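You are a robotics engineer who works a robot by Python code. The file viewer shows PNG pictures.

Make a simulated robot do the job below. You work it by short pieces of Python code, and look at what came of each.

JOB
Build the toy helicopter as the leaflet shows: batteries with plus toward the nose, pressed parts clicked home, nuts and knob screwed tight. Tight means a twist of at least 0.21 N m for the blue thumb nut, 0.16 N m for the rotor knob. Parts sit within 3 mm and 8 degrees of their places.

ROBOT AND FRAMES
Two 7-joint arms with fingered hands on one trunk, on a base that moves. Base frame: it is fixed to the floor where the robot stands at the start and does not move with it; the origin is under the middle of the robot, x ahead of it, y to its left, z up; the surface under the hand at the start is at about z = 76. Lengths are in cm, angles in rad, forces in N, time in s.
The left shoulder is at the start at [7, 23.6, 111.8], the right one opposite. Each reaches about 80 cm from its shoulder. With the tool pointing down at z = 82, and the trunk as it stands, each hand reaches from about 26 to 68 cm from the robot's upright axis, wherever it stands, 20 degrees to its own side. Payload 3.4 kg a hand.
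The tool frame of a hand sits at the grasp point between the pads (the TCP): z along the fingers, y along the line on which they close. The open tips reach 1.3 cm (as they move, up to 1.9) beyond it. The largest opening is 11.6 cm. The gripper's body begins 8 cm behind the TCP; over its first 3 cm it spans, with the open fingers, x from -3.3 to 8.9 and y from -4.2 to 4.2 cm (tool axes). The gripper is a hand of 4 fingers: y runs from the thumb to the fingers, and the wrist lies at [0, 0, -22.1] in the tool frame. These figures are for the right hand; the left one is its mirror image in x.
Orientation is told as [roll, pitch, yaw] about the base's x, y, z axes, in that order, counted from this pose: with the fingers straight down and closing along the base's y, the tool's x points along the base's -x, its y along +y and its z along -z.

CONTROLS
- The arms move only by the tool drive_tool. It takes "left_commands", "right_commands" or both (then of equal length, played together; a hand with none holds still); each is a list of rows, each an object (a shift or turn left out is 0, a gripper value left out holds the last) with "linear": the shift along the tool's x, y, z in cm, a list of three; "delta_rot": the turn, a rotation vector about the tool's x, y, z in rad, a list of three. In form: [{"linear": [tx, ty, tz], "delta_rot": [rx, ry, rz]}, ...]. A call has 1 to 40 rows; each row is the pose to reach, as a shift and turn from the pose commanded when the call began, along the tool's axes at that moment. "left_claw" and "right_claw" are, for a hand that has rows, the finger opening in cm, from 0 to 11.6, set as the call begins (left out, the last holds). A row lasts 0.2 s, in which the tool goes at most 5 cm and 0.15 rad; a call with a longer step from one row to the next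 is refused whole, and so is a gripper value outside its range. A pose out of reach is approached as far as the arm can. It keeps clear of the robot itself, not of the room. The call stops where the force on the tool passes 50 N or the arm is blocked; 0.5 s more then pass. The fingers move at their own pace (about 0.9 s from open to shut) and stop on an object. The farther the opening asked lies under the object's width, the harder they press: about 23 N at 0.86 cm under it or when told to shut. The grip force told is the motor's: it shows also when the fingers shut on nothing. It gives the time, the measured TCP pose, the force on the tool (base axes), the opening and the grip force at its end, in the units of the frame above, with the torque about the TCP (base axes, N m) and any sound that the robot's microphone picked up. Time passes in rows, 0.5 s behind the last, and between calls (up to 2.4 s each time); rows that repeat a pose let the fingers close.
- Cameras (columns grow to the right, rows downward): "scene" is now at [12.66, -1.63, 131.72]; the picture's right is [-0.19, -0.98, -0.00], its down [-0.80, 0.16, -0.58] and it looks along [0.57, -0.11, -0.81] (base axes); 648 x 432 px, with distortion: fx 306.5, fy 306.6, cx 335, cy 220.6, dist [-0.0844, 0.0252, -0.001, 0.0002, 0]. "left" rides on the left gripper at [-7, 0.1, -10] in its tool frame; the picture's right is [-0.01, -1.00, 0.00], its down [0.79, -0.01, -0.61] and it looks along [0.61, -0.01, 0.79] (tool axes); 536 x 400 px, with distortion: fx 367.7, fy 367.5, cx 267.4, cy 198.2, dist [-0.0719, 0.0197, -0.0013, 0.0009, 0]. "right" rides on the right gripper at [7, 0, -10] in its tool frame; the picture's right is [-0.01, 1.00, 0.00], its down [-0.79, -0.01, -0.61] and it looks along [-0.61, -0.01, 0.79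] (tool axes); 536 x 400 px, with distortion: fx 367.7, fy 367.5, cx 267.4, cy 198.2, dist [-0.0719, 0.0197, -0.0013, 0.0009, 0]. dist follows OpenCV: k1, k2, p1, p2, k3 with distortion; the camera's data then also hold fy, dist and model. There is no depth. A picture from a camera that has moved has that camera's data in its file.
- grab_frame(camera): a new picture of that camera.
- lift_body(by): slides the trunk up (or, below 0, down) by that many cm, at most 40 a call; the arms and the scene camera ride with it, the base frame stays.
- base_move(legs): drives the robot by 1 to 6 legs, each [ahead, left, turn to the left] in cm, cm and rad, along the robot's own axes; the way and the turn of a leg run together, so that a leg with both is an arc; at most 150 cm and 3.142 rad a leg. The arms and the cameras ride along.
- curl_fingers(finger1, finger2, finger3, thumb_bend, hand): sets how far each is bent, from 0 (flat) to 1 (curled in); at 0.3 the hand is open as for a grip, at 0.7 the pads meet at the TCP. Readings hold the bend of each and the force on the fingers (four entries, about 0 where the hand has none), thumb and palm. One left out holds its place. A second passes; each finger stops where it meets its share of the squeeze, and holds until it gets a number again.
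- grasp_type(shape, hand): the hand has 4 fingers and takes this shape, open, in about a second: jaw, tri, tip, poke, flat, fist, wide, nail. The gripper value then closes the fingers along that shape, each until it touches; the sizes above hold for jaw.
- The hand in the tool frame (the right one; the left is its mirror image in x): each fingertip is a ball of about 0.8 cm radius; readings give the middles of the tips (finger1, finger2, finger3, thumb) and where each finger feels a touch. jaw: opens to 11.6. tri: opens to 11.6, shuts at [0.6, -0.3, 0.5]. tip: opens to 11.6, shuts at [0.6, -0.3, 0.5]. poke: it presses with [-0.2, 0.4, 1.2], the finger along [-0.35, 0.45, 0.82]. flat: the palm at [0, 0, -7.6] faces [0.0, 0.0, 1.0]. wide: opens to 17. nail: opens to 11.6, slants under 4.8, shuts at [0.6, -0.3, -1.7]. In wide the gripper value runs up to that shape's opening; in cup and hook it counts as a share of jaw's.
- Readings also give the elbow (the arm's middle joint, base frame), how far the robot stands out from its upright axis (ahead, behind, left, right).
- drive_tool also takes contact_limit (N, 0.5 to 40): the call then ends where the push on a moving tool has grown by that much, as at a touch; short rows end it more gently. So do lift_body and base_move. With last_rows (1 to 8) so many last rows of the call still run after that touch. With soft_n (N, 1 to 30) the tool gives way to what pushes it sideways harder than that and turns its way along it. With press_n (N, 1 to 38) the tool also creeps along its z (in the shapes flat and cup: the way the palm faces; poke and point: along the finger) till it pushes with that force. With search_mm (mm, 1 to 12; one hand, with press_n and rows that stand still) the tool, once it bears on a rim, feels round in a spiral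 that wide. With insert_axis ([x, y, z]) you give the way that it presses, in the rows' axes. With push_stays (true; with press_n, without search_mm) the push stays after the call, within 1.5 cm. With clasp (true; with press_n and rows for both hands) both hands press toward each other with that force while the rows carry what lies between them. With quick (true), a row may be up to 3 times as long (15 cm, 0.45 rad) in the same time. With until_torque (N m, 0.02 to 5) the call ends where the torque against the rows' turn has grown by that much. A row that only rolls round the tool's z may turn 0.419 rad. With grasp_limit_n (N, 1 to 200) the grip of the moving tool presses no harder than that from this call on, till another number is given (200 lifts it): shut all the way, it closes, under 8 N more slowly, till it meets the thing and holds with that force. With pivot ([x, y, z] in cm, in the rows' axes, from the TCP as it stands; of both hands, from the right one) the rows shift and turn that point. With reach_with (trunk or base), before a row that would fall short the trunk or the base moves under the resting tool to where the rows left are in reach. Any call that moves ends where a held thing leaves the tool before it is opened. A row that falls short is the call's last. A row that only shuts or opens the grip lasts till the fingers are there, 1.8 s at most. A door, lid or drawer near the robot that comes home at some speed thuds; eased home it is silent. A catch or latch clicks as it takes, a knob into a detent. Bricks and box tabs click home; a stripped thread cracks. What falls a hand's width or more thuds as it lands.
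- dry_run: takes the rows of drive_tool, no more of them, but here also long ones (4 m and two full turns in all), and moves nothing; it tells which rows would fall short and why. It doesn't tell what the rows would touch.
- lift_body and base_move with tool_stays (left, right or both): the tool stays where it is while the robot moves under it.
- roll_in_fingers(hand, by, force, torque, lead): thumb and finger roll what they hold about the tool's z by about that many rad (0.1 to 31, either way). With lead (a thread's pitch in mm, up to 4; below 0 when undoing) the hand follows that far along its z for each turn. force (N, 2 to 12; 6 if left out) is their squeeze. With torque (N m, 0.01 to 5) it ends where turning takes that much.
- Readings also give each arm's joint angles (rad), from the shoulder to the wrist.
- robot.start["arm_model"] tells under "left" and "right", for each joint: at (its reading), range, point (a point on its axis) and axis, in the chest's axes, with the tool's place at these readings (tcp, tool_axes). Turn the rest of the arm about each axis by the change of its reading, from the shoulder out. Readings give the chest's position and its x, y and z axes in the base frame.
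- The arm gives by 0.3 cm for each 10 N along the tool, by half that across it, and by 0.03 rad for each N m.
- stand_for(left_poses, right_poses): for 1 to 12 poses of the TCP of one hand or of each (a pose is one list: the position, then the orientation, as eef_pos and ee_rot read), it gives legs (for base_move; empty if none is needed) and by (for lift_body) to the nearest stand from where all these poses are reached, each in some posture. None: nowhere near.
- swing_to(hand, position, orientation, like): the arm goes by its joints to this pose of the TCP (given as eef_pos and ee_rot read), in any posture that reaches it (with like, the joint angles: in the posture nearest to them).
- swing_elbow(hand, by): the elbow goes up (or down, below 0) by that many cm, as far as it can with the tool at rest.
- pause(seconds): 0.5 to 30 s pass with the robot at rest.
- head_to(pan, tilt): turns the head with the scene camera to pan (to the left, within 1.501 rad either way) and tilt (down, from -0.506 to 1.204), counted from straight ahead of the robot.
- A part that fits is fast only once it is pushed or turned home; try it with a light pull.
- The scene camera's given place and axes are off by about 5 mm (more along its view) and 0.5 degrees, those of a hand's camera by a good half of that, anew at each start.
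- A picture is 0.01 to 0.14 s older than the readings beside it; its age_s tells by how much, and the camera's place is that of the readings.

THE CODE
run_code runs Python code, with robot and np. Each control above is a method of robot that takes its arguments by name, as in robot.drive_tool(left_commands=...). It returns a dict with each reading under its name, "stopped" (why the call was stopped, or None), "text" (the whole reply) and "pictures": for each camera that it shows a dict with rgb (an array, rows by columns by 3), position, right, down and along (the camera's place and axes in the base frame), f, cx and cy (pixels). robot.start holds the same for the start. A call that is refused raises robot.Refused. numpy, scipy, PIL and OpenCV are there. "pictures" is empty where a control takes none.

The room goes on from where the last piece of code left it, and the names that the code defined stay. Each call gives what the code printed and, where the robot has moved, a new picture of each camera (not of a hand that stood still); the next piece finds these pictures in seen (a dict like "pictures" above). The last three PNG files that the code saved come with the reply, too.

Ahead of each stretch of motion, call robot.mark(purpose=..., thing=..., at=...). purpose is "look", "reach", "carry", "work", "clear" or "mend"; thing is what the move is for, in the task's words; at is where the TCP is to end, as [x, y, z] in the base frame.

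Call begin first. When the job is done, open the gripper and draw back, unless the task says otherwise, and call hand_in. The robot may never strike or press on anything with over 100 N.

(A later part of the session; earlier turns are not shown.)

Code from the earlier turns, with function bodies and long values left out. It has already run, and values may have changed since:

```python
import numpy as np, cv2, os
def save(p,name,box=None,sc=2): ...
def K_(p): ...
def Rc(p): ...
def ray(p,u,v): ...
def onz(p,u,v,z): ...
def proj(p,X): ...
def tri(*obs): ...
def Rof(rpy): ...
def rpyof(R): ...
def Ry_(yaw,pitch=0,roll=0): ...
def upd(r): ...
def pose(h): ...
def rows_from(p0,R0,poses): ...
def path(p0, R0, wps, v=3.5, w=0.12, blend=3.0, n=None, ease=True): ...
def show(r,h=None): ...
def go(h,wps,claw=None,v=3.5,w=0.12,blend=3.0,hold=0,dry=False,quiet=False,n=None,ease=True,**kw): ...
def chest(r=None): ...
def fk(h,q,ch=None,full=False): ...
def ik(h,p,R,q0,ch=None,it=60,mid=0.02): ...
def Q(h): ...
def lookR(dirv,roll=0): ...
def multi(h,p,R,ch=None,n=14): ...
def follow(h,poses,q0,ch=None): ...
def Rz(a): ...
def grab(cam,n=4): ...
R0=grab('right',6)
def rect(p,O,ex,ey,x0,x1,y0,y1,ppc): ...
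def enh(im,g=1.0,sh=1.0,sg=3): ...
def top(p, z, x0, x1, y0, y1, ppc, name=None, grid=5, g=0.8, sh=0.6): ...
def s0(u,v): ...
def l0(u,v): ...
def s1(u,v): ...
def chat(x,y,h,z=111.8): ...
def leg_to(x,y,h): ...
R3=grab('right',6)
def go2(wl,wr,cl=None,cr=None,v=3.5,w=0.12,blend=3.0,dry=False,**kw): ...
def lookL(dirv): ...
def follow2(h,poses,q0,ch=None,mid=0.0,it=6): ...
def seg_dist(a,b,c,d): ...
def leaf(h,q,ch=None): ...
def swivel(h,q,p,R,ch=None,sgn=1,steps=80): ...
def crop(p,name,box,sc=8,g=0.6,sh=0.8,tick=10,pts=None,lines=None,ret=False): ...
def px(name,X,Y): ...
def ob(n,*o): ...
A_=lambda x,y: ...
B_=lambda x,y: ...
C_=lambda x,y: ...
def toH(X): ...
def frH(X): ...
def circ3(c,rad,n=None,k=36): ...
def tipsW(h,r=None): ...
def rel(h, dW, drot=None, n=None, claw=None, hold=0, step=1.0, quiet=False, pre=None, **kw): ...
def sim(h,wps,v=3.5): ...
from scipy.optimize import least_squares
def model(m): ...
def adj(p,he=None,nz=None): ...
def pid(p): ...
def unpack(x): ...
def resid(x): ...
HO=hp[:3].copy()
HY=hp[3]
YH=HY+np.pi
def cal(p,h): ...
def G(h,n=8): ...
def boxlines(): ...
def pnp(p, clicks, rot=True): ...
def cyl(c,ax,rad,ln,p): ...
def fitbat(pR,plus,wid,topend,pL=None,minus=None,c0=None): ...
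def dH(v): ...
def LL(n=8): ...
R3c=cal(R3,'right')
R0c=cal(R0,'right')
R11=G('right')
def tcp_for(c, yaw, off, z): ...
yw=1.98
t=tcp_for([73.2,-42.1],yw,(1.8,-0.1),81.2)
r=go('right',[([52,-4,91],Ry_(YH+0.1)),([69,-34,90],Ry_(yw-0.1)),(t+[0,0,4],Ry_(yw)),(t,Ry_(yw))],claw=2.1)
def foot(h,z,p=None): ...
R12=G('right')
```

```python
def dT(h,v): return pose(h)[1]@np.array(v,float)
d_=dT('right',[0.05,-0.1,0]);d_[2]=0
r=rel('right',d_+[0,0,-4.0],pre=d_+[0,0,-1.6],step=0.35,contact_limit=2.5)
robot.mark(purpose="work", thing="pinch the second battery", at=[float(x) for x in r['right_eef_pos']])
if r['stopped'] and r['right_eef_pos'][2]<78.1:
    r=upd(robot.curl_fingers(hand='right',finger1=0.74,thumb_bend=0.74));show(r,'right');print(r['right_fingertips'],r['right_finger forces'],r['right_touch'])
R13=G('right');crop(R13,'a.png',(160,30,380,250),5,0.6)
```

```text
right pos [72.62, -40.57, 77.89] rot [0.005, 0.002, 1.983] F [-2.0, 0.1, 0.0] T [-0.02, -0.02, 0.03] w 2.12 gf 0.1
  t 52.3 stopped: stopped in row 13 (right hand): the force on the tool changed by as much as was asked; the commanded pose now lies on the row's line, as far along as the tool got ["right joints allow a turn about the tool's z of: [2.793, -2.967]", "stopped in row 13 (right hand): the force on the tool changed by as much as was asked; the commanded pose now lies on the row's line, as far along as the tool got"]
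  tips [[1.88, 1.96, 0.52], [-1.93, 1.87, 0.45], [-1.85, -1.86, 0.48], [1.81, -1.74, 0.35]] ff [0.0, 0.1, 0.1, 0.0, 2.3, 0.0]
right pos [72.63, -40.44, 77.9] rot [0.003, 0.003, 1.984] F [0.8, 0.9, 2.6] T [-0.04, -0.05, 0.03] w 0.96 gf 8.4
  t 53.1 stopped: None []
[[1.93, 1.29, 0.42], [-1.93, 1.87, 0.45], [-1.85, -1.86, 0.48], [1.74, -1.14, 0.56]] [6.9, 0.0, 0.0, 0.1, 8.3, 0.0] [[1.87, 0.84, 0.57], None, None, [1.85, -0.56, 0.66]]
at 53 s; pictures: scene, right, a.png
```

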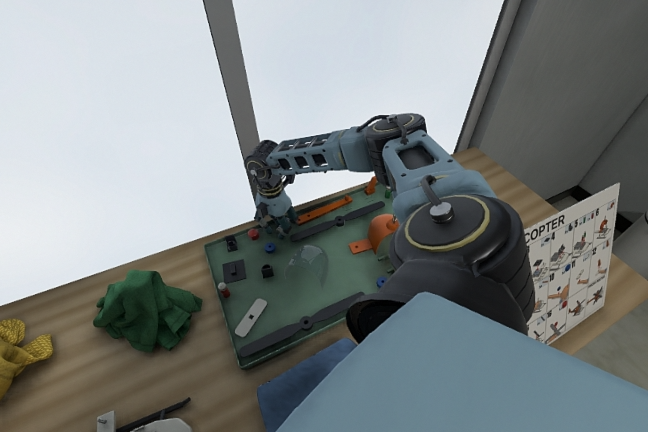

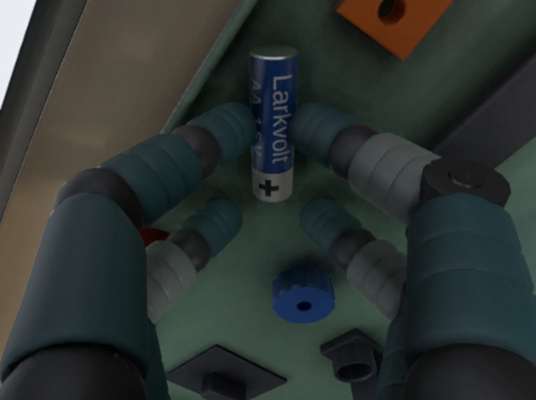

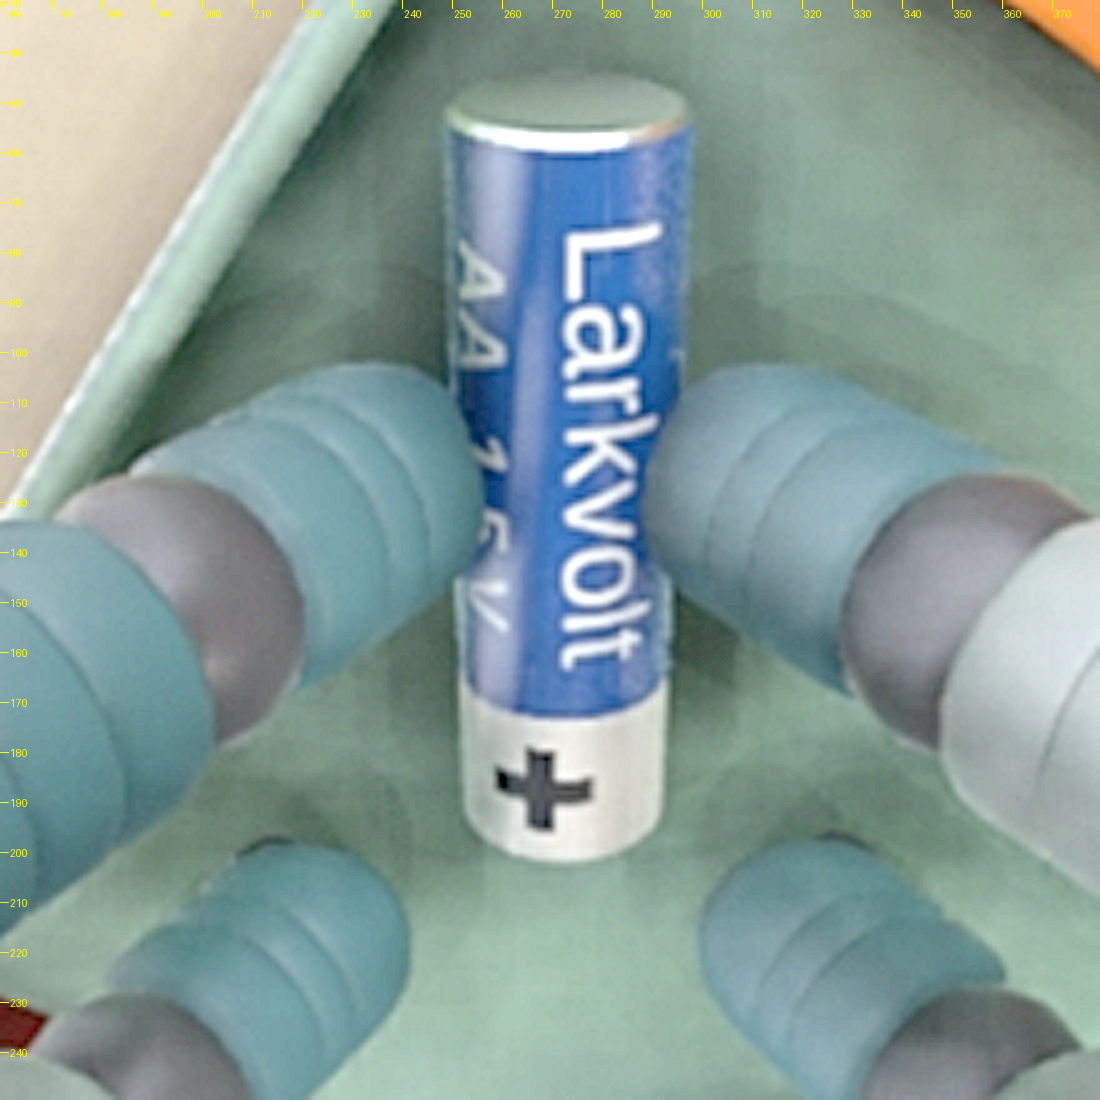

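```python
YB=YH+np.pi
t=tcp_for(frH([-0.08,-1.2,0]),YB,(1.8,0.1),HO[2]+4.6)
p0=pose('right')[0]
wp=[(p0+[-0.3,0,6],Ry_(1.98)),([64,-27,91],Ry_(2.7)),([50,-1,91],Ry_(4.1)),(t+[0,0,3.5],Ry_(YB)),(t,Ry_(YB))]
d=go('right',wp,dry=True)
if 'every row' in d['text']:
    robot.mark(purpose="carry", thing="second battery", at=[float(x) for x in t])
    r=go('right',wp);print(r['right_elbow'],r['right_joint angles'],r['right_fingertips'],r['right_finger forces'])
    R14=G('right');L7=LL()
    crop(R14,'a.png',(130,0,400,260),5,0.55,lines=boxlines());crop(L7,'b.png',(220,140,370,270),8,0.5,lines=boxlines())
```

```text
26 every row is in reach
right fingertips at the last pose, as now bent (base frame): [[45.7, 10.1, 83.6], [45.3, 6.3, 83.5], [41.7, 7.3, 83.5], [43.4, 10.7, 83.5]]
right pos [43.88, 8.78, 84.08] rot [0.004, 0.001, -1.845] F [0.1, -1.0, -0.2] T [0.03, 0.02, 0.0] w 0.94 gf 6.2
  t 58.9 stopped: None ["right joints allow a turn about the tool's z of: [4.363, -1.92]"]
[48.72, -21.13, 110.23] [1.227, -0.061, -1.637, 1.381, -1.906, 1.464, -1.042] [[1.92, 1.31, 0.43], [-1.93, 1.87, 0.45], [-1.85, -1.86, 0.48], [1.74, -1.14, 0.56]] [6.6, 0.0, 0.0, 0.0, 6.4, 0.1]
at 59 s; pictures: scene, right, a.png, b.png
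```

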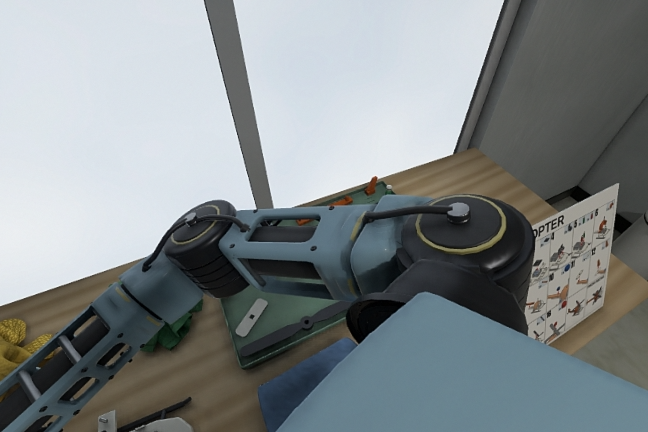

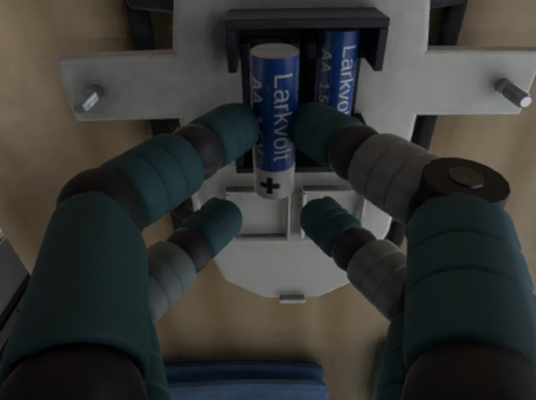

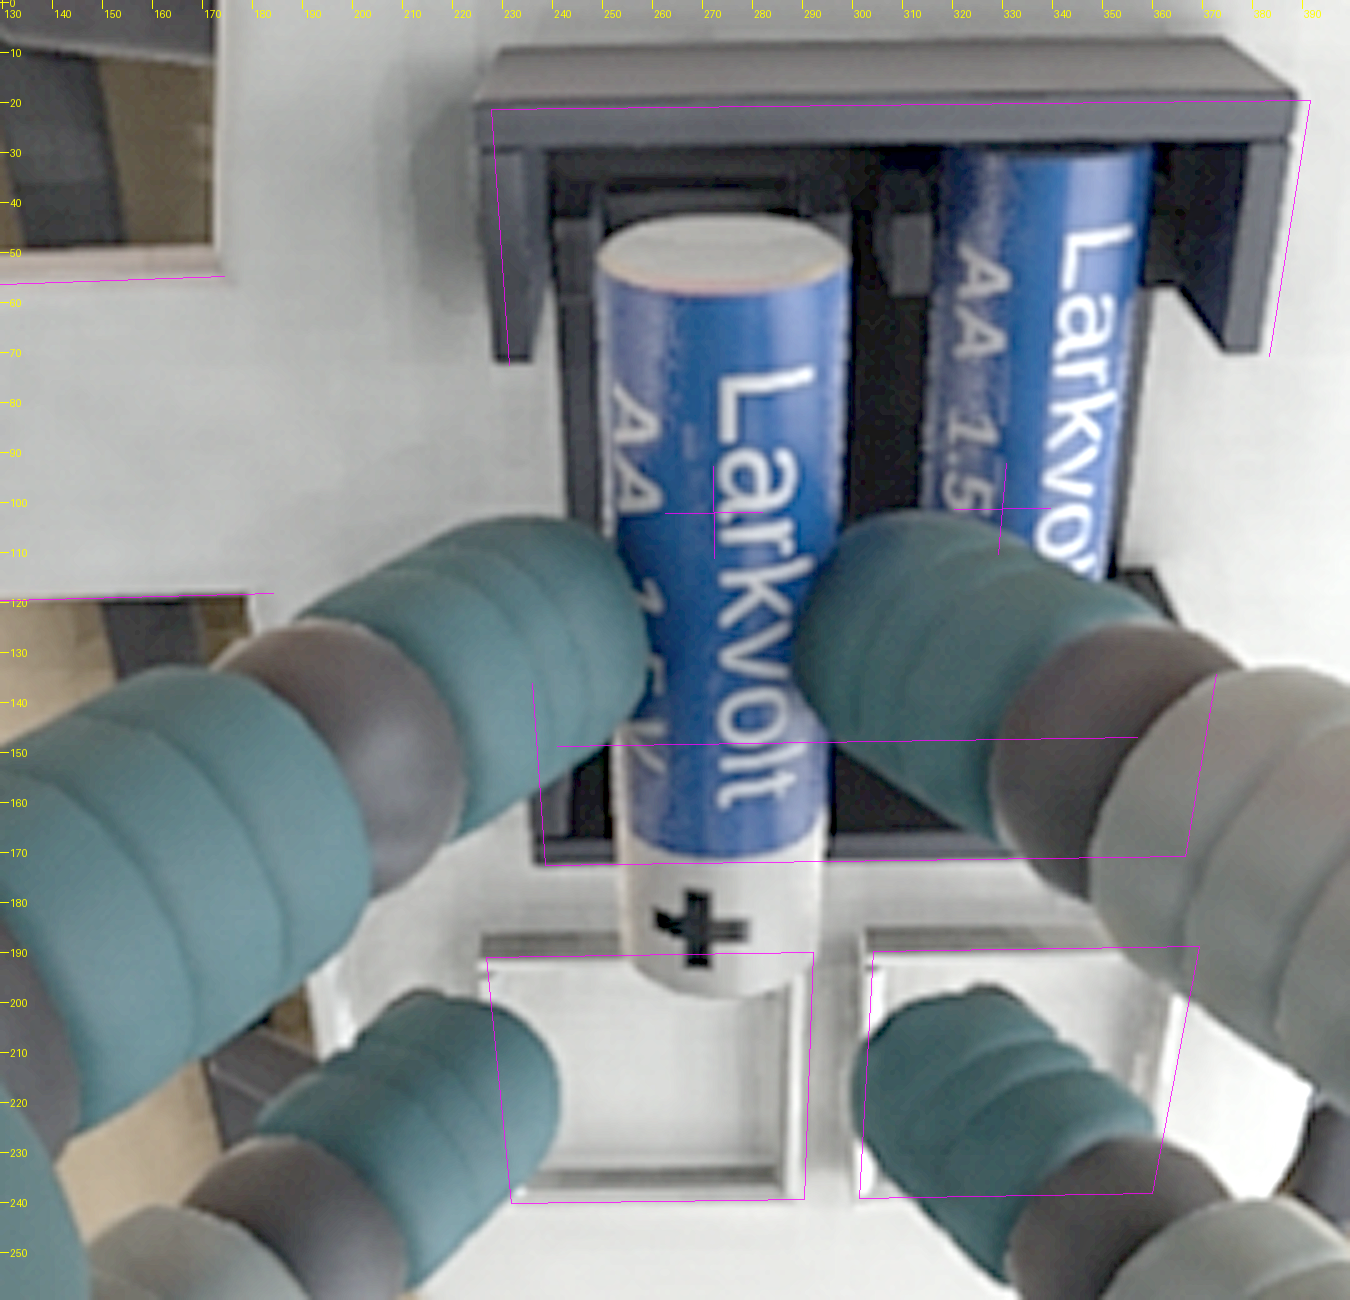

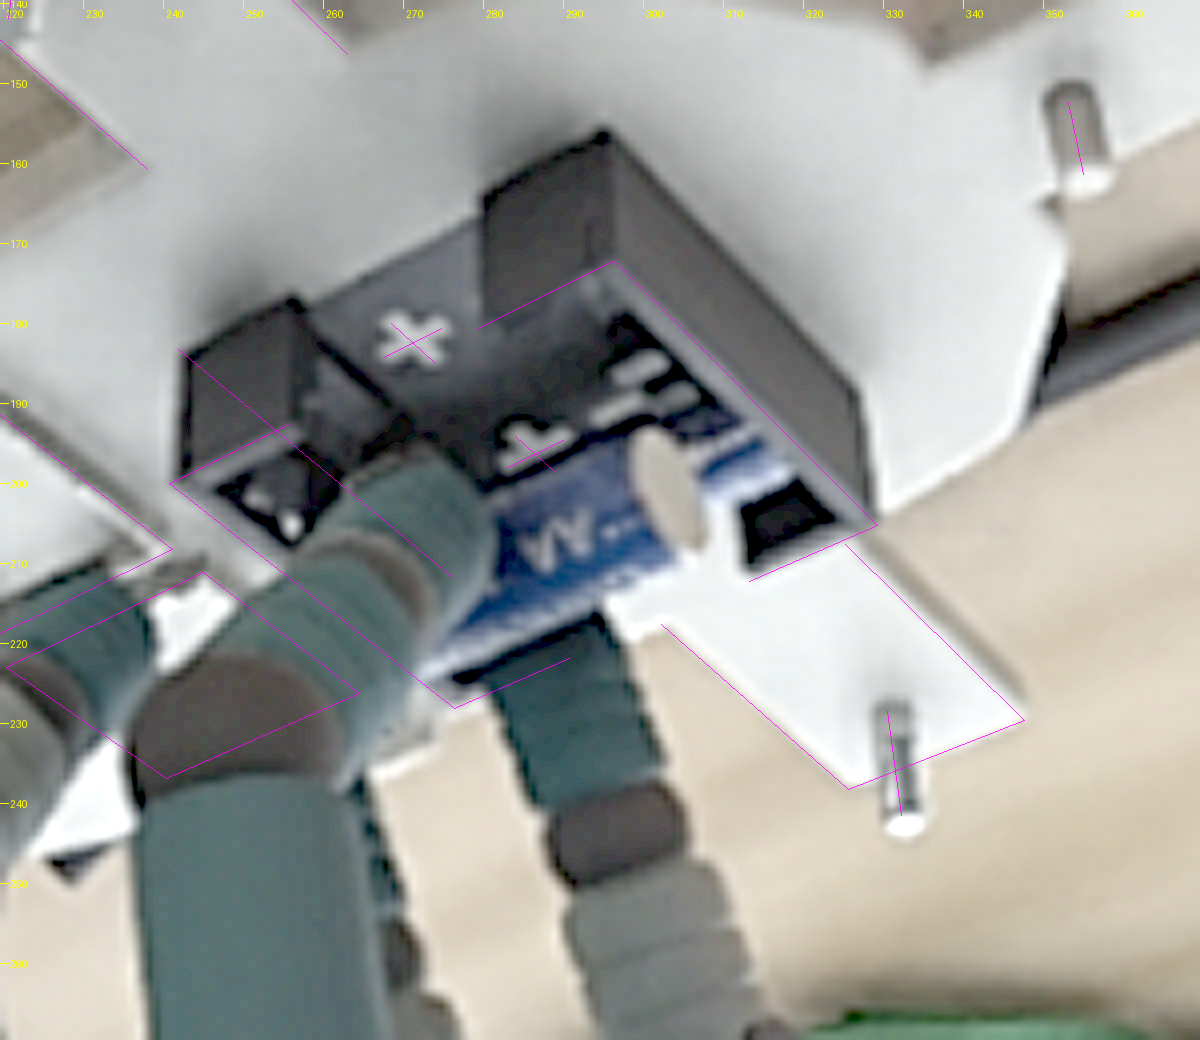

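```python
R14p=pnp(R14,[('box_top_rearR',A_(475,103)),('box_top_rearL',A_(1299,92)),('box_bot_rearR',A_(497,49)),('box_bot_rearL',A_(1224,37)),('box_top_cutrearR',A_(492,364)),('box_top_cutrearL',A_(1260,353)),('box_top_frontR',A_(533,866)),('box_bot_cutfrontL',A_(1152,567))])
def f(x):
    c=x[:3];ax=Rz(HY+x[3])@np.array([np.cos(x[4]),0,np.sin(x[4])]);a=c+ax*2.45;b=c-ax*2.45
    s_=np.cross(ax,a-R14p['position']);s_*=0.715/np.linalg.norm(s_);up=np.cross(np.cross(ax,[0,0,1]),ax)*0.715
    return np.r_[proj(R14p,b)-A_(724,254)[1:],np.linalg.norm(proj(R14p,b+s_)-proj(R14p,b-s_))-50.3,proj(R14p,a+up)-A_(720,997)[1:],proj(L7,b)-B_(668,490)[1:],x[4]/0.1]
s_=least_squares(f,np.r_[frH([0,-1.2,4]),0,0]);xb=s_.x;print(toH(xb[:3]),xb[3:],s_.fun.round(1))
print('tcp H',toH(pose('right')[0]),'tips',toH(tipsW('right')))
```

```text
pnp [ 0.088 -0.083 -0.083  0.    -0.    -0.002] rms px 0.22
[ 0.064 -1.108  3.615] [-0.013 -0.03 ] [-0.  -0.2 -0.4  0.   0.  -0.2  0.2 -0.3]
tcp H [ 1.68  -1.229  4.697] tips [[-0.233  0.093  4.274]
 [ 3.62   0.633  4.252]
 [ 3.52  -3.097  4.207]
 [-0.066 -2.357  4.134]]
at 59 s; pictures: none, as the robot has not moved
```

```python
r=rel('right',dH([-0.14,-0.09,-2.3]),pre=dH([-0.14,-0.09,-0.7]),drot=[0,0,0.01],step=0.25,contact_limit=4)
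print(toH(r['right_eef_pos']),r['right_touch'])
R15=G('right');L8=LL()
crop(R15,'a.png',(170,0,420,230),5,0.5);crop(L8,'b.png',(220,140,350,260),9,0.5,lines=boxlines())
```

```text
right pos [43.77, 9.0, 82.76] rot [0.002, 0.001, -1.835] F [-0.2, 0.3, 0.5] T [-0.03, -0.01, 0.01] w 0.94 gf 6.2
  t 61.0 stopped: stopped in row 8 (right hand): the force on the tool changed by as much as was asked; the commanded pose now lies on the row's line, as far along as the tool got ["right joints allow a turn about the tool's z of: [4.363, -1.92]", "stopped in row 8 (right hand): the force on the tool changed by as much as was asked; the commanded pose now lies on the row's line, as far along as the tool got"]
  tips [[1.92, 1.31, 0.43], [-1.93, 1.87, 0.45], [-1.85, -1.86, 0.48], [1.74, -1.14, 0.56]] ff [6.6, 0.3, 0.0, 0.0, 6.4, 0.1]
[ 1.498 -1.393  3.377] [[1.88, 0.86, 0.62], None, None, [1.79, -0.44, 0.62]]
at 61 s; pictures: scene, right, a.png, b.png
```

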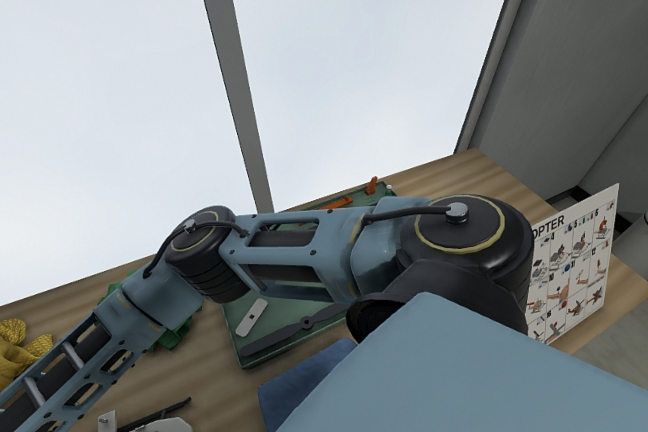

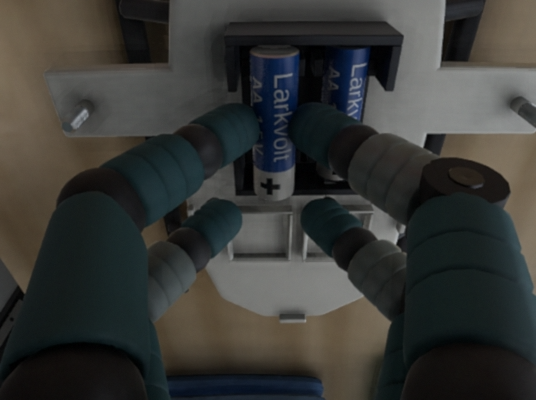

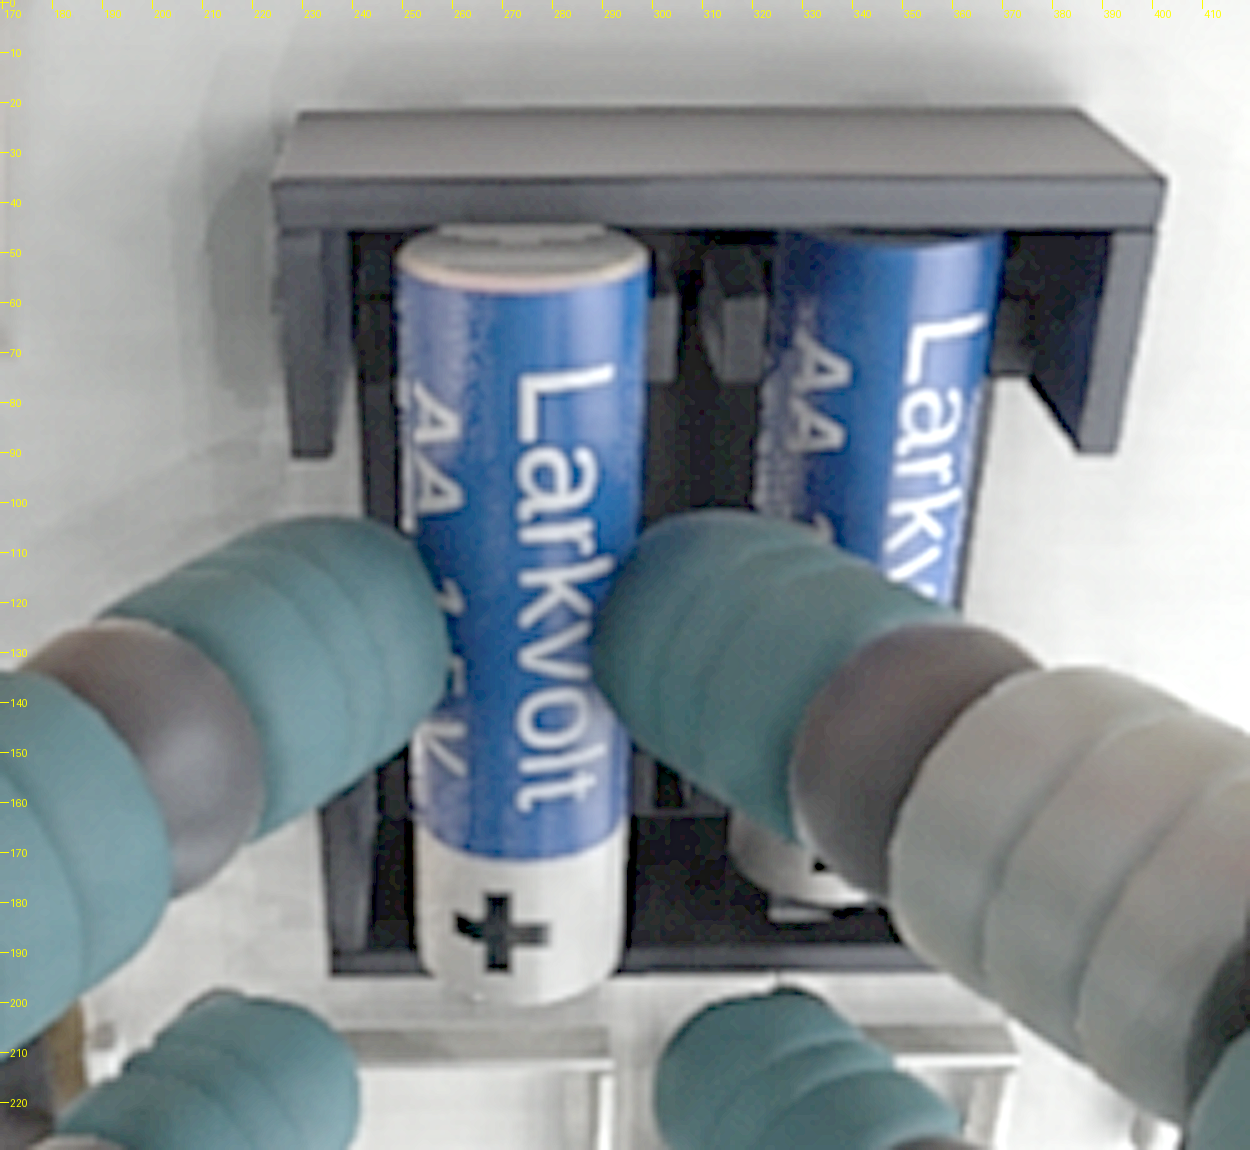

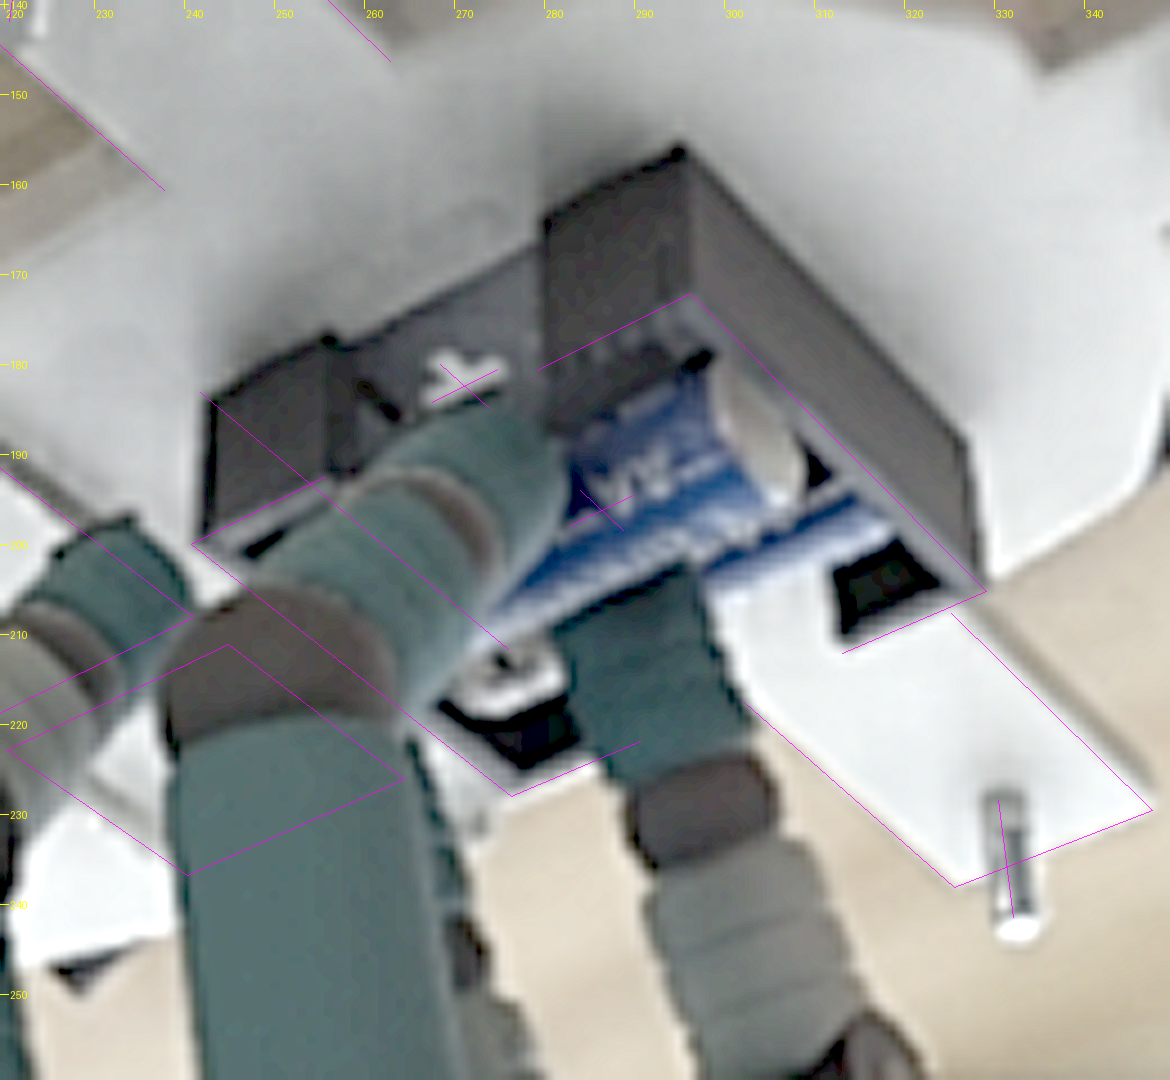

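```python
r=upd(robot.curl_fingers(hand='right',finger2=0.42,finger3=0.42));print(r['right_fingertips'],r['right_finger forces'])
robot.mark(purpose="work", thing="press the second battery home", at=[float(x) for x in frH([1.55,-1.35,2.0])])
r=rel('right',dH([0.03,0,-1.35]),step=0.13,contact_limit=12)
print(toH(r['right_eef_pos']),r['right_touch'])
R15=G('right');L8=LL()
crop(R15,'a.png',(170,0,420,230),5,0.5);crop(L8,'b.png',(220,140,350,260),9,0.5,lines=boxlines())
```

```text
[[1.92, 1.31, 0.43], [-1.92, 5.35, 0.42], [-1.94, -4.86, 0.56], [1.74, -1.14, 0.56]] [6.6, 0.0, 0.0, 0.0, 6.6, 0.0]
right pos [43.89, 8.84, 81.7] rot [0.003, 0.007, -1.836] F [-0.6, 0.7, 9.0] T [0.16, -0.13, 0.03] w 0.87 gf 12.3
  t 65.3 stopped: None ["right joints allow a turn about the tool's z of: [4.363, -1.92]"]
  tips [[1.93, 1.25, 0.36], [-1.95, 4.87, 0.54], [-1.94, -4.86, 0.56], [1.83, -1.15, 0.59]] ff [15.4, 0.0, 0.0, 0.0, 9.5, 0.0]
[ 1.62  -1.235  2.317] [[1.81, 1.1, 0.63], None, None, [1.78, -0.65, 0.57]]
at 65 s; pictures: scene, right, a.png, b.png
```

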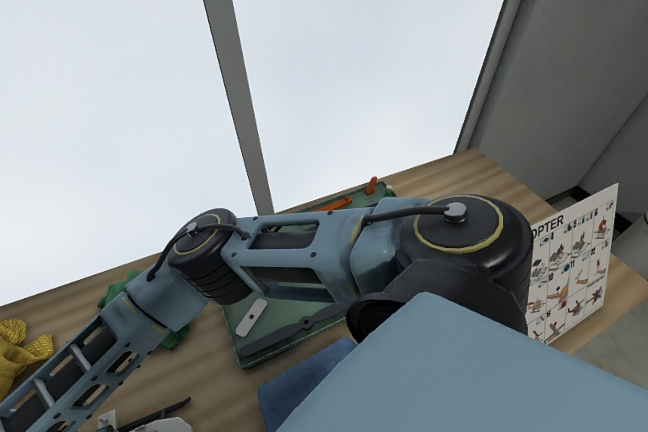

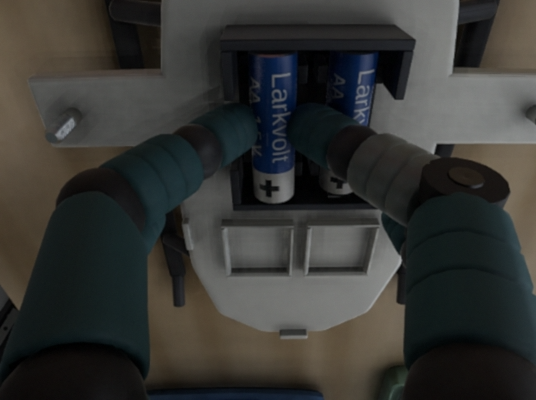

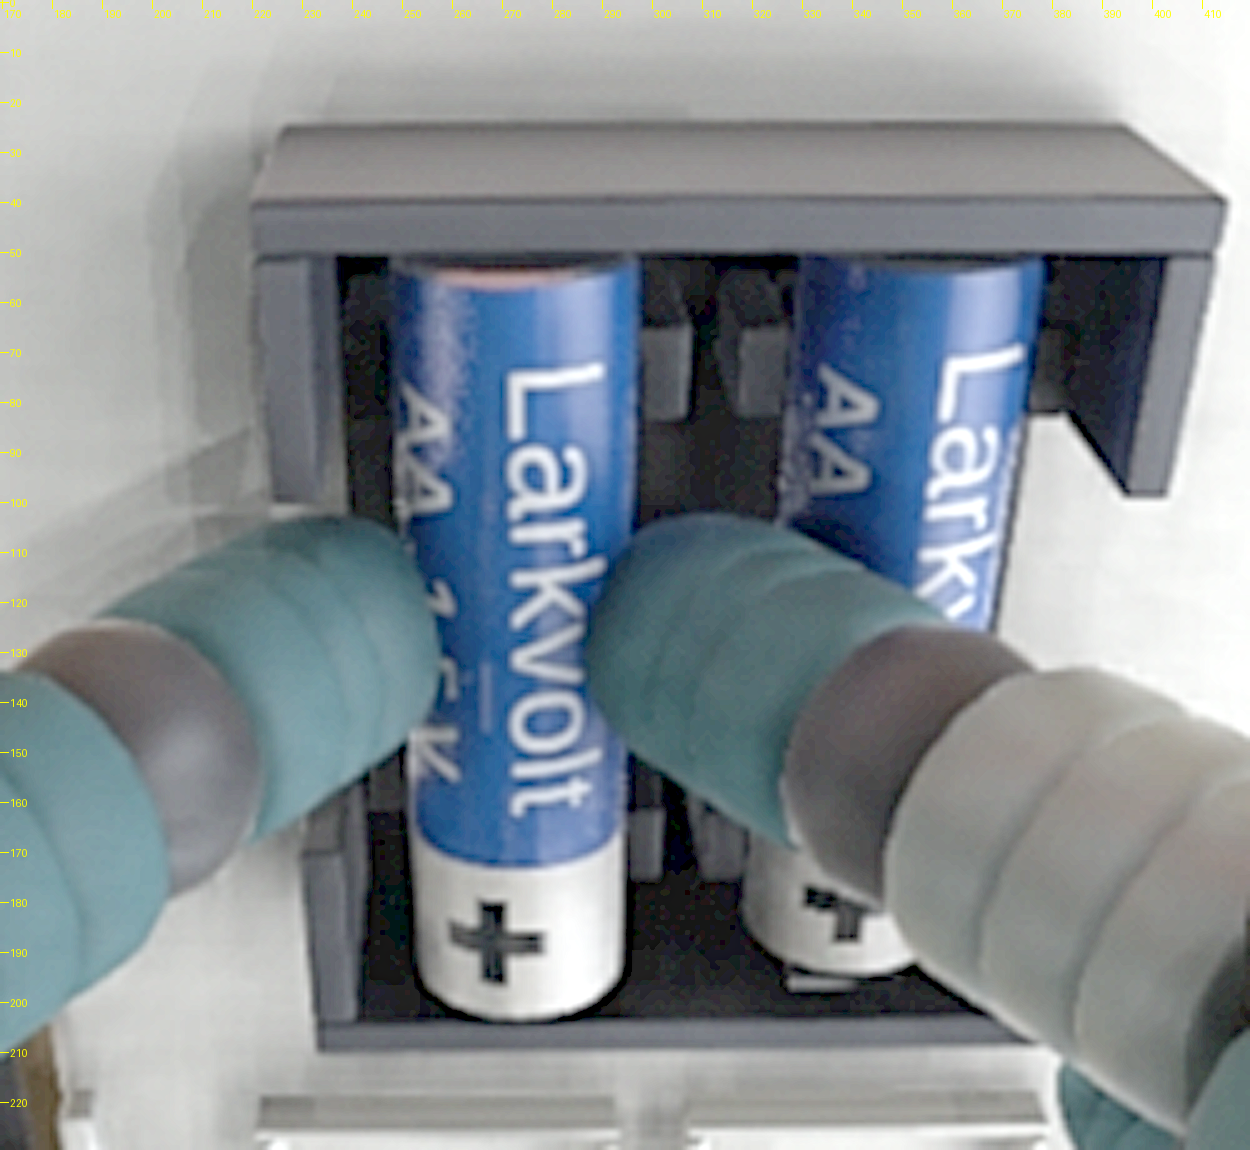

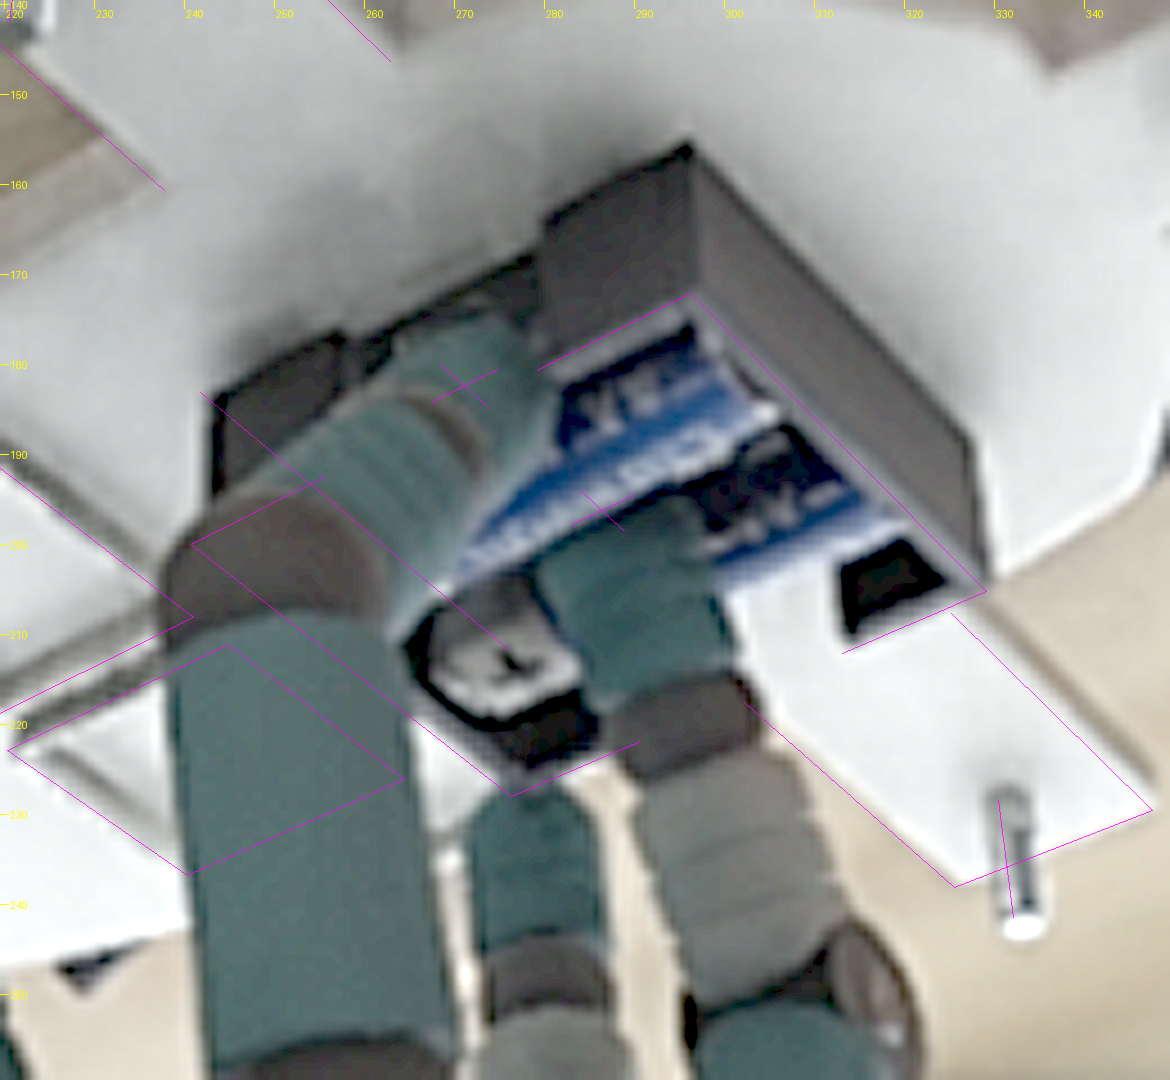

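```python
r=upd(robot.curl_fingers(hand='right',finger1=0.655,thumb_bend=0.62));show(r,'right');print(r['right_fingertips'],r['right_finger forces'])
r=rel('right',[0,0,1.5],step=0.75)
R15=G('right',4)
crop(R15,'a.png',(170,0,420,230),4,0.5)
```

```text
right pos [43.91, 8.88, 81.63] rot [0.004, 0.005, -1.835] F [-1.0, -0.7, 8.4] T [0.11, -0.16, 0.02] w 2.01 gf 5.2
  t 66.6 stopped: None []
[[1.88, 1.27, 0.26], [-1.95, 4.87, 0.54], [-1.94, -4.86, 0.56], [1.85, -2.24, 0.48]] [11.4, 0.1, 0.0, 0.1, 0.1, 0.1]
right pos [44.07, 8.8, 82.71] rot [0.003, 0.0, -1.836] F [0.1, 0.5, 0.3] T [0.0, 0.03, -0.03] w 2.78 gf 0.0
  t 67.6 stopped: None ["right joints allow a turn about the tool's z of: [4.363, -1.92]"]
  tips [[1.88, 2.17, 0.51], [-1.95, 4.87, 0.54], [-1.94, -4.86, 0.56], [1.77, -2.09, 0.53]] ff [0.0, 0.1, 0.1, 0.0, 0.1, 0.0]
at 68 s; pictures: scene, right, a.png
```

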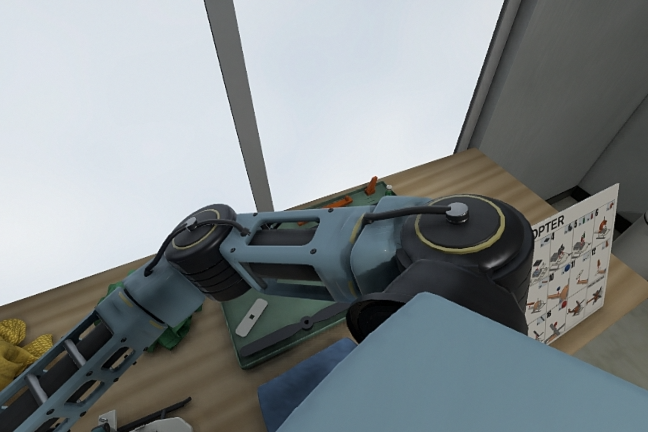

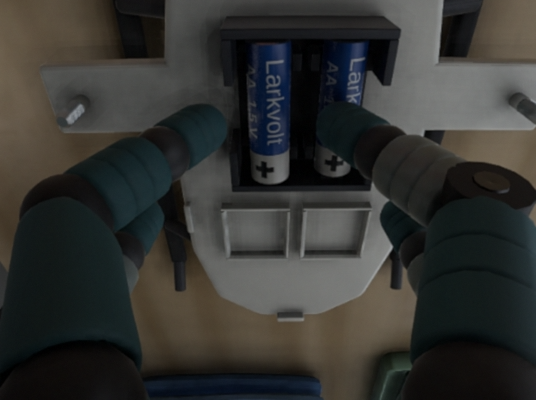

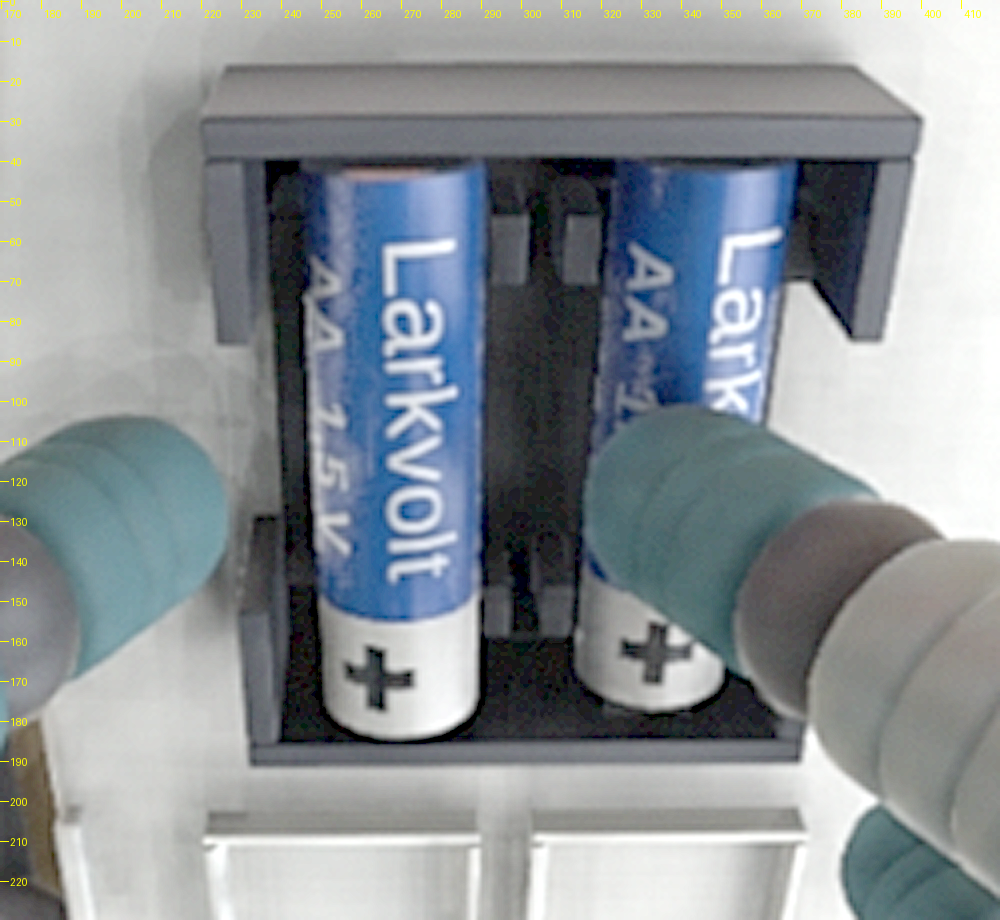

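```python
r=upd(robot.curl_fingers(hand='right',finger1=0.73,thumb_bend=0.73));print(r['right_fingertips'],r['right_finger forces'])
r=rel('right',dH([0.05,-0.12,-1.1]),pre=dH([0.05,-0.12,-0.1]),step=0.14,contact_limit=14)
print(toH(r['right_eef_pos']),r['right_touch'])
R15=G('right',4)
crop(R15,'a.png',(170,0,420,230),4,0.5)
```

```text
[[1.86, 0.71, 0.29], [-1.95, 4.87, 0.54], [-1.94, -4.86, 0.56], [1.81, -0.63, 0.38]] [0.0, 0.0, 0.0, 0.0, 0.0, 0.1]
right pos [43.74, 8.71, 82.04] rot [0.007, 0.006, -1.838] F [1.6, 0.0, 8.3] T [0.15, -0.08, -0.07] w 0.01 gf 10.9
  t 70.6 stopped: None ["right joints allow a turn about the tool's z of: [4.363, -1.92]", 'heard: snap']
  tips [[1.86, 0.71, 0.29], [-1.95, 4.87, 0.54], [-1.94, -4.86, 0.56], [1.89, -0.51, 0.31]] ff [12.4, 0.0, 0.0, 0.0, 8.5, 0.1]
[ 1.785 -1.345  2.657] [[1.85, 0.56, 1.0], None, None, [1.74, -0.41, 0.9]]
at 71 s; pictures: scene, right, a.png
```

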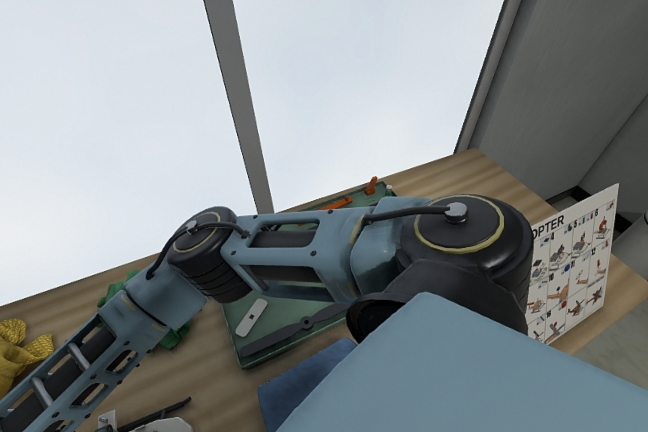

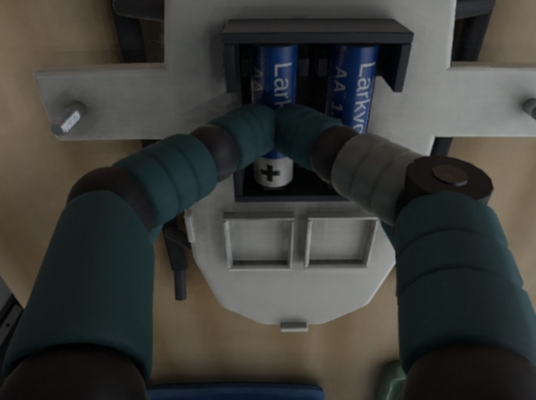

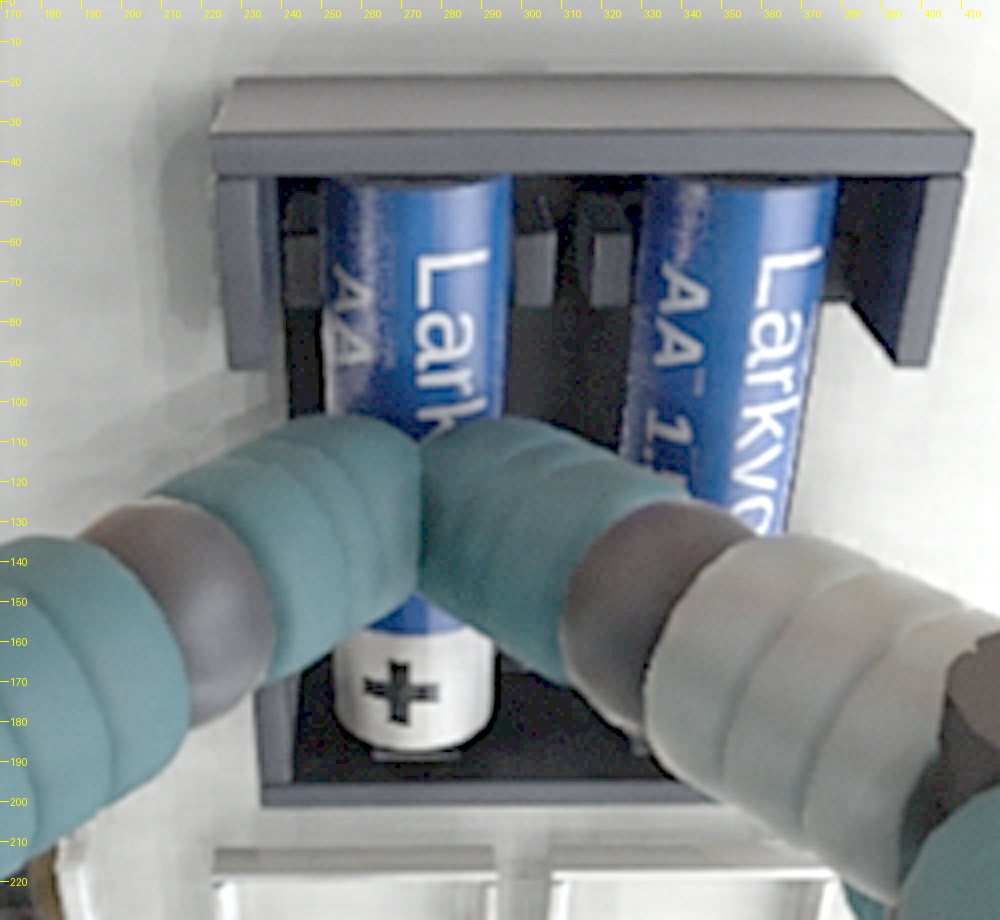

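```python
crop(R12,'a.png',(160,270,400,400),5.5,0.5);crop(R0c,'b.png',(270,215,390,315),11,0.5);crop(R3c,'c.png',(410,60,510,205),8,0.5)
```

```text
at 71 s; pictures: a.png, b.png, c.png
```

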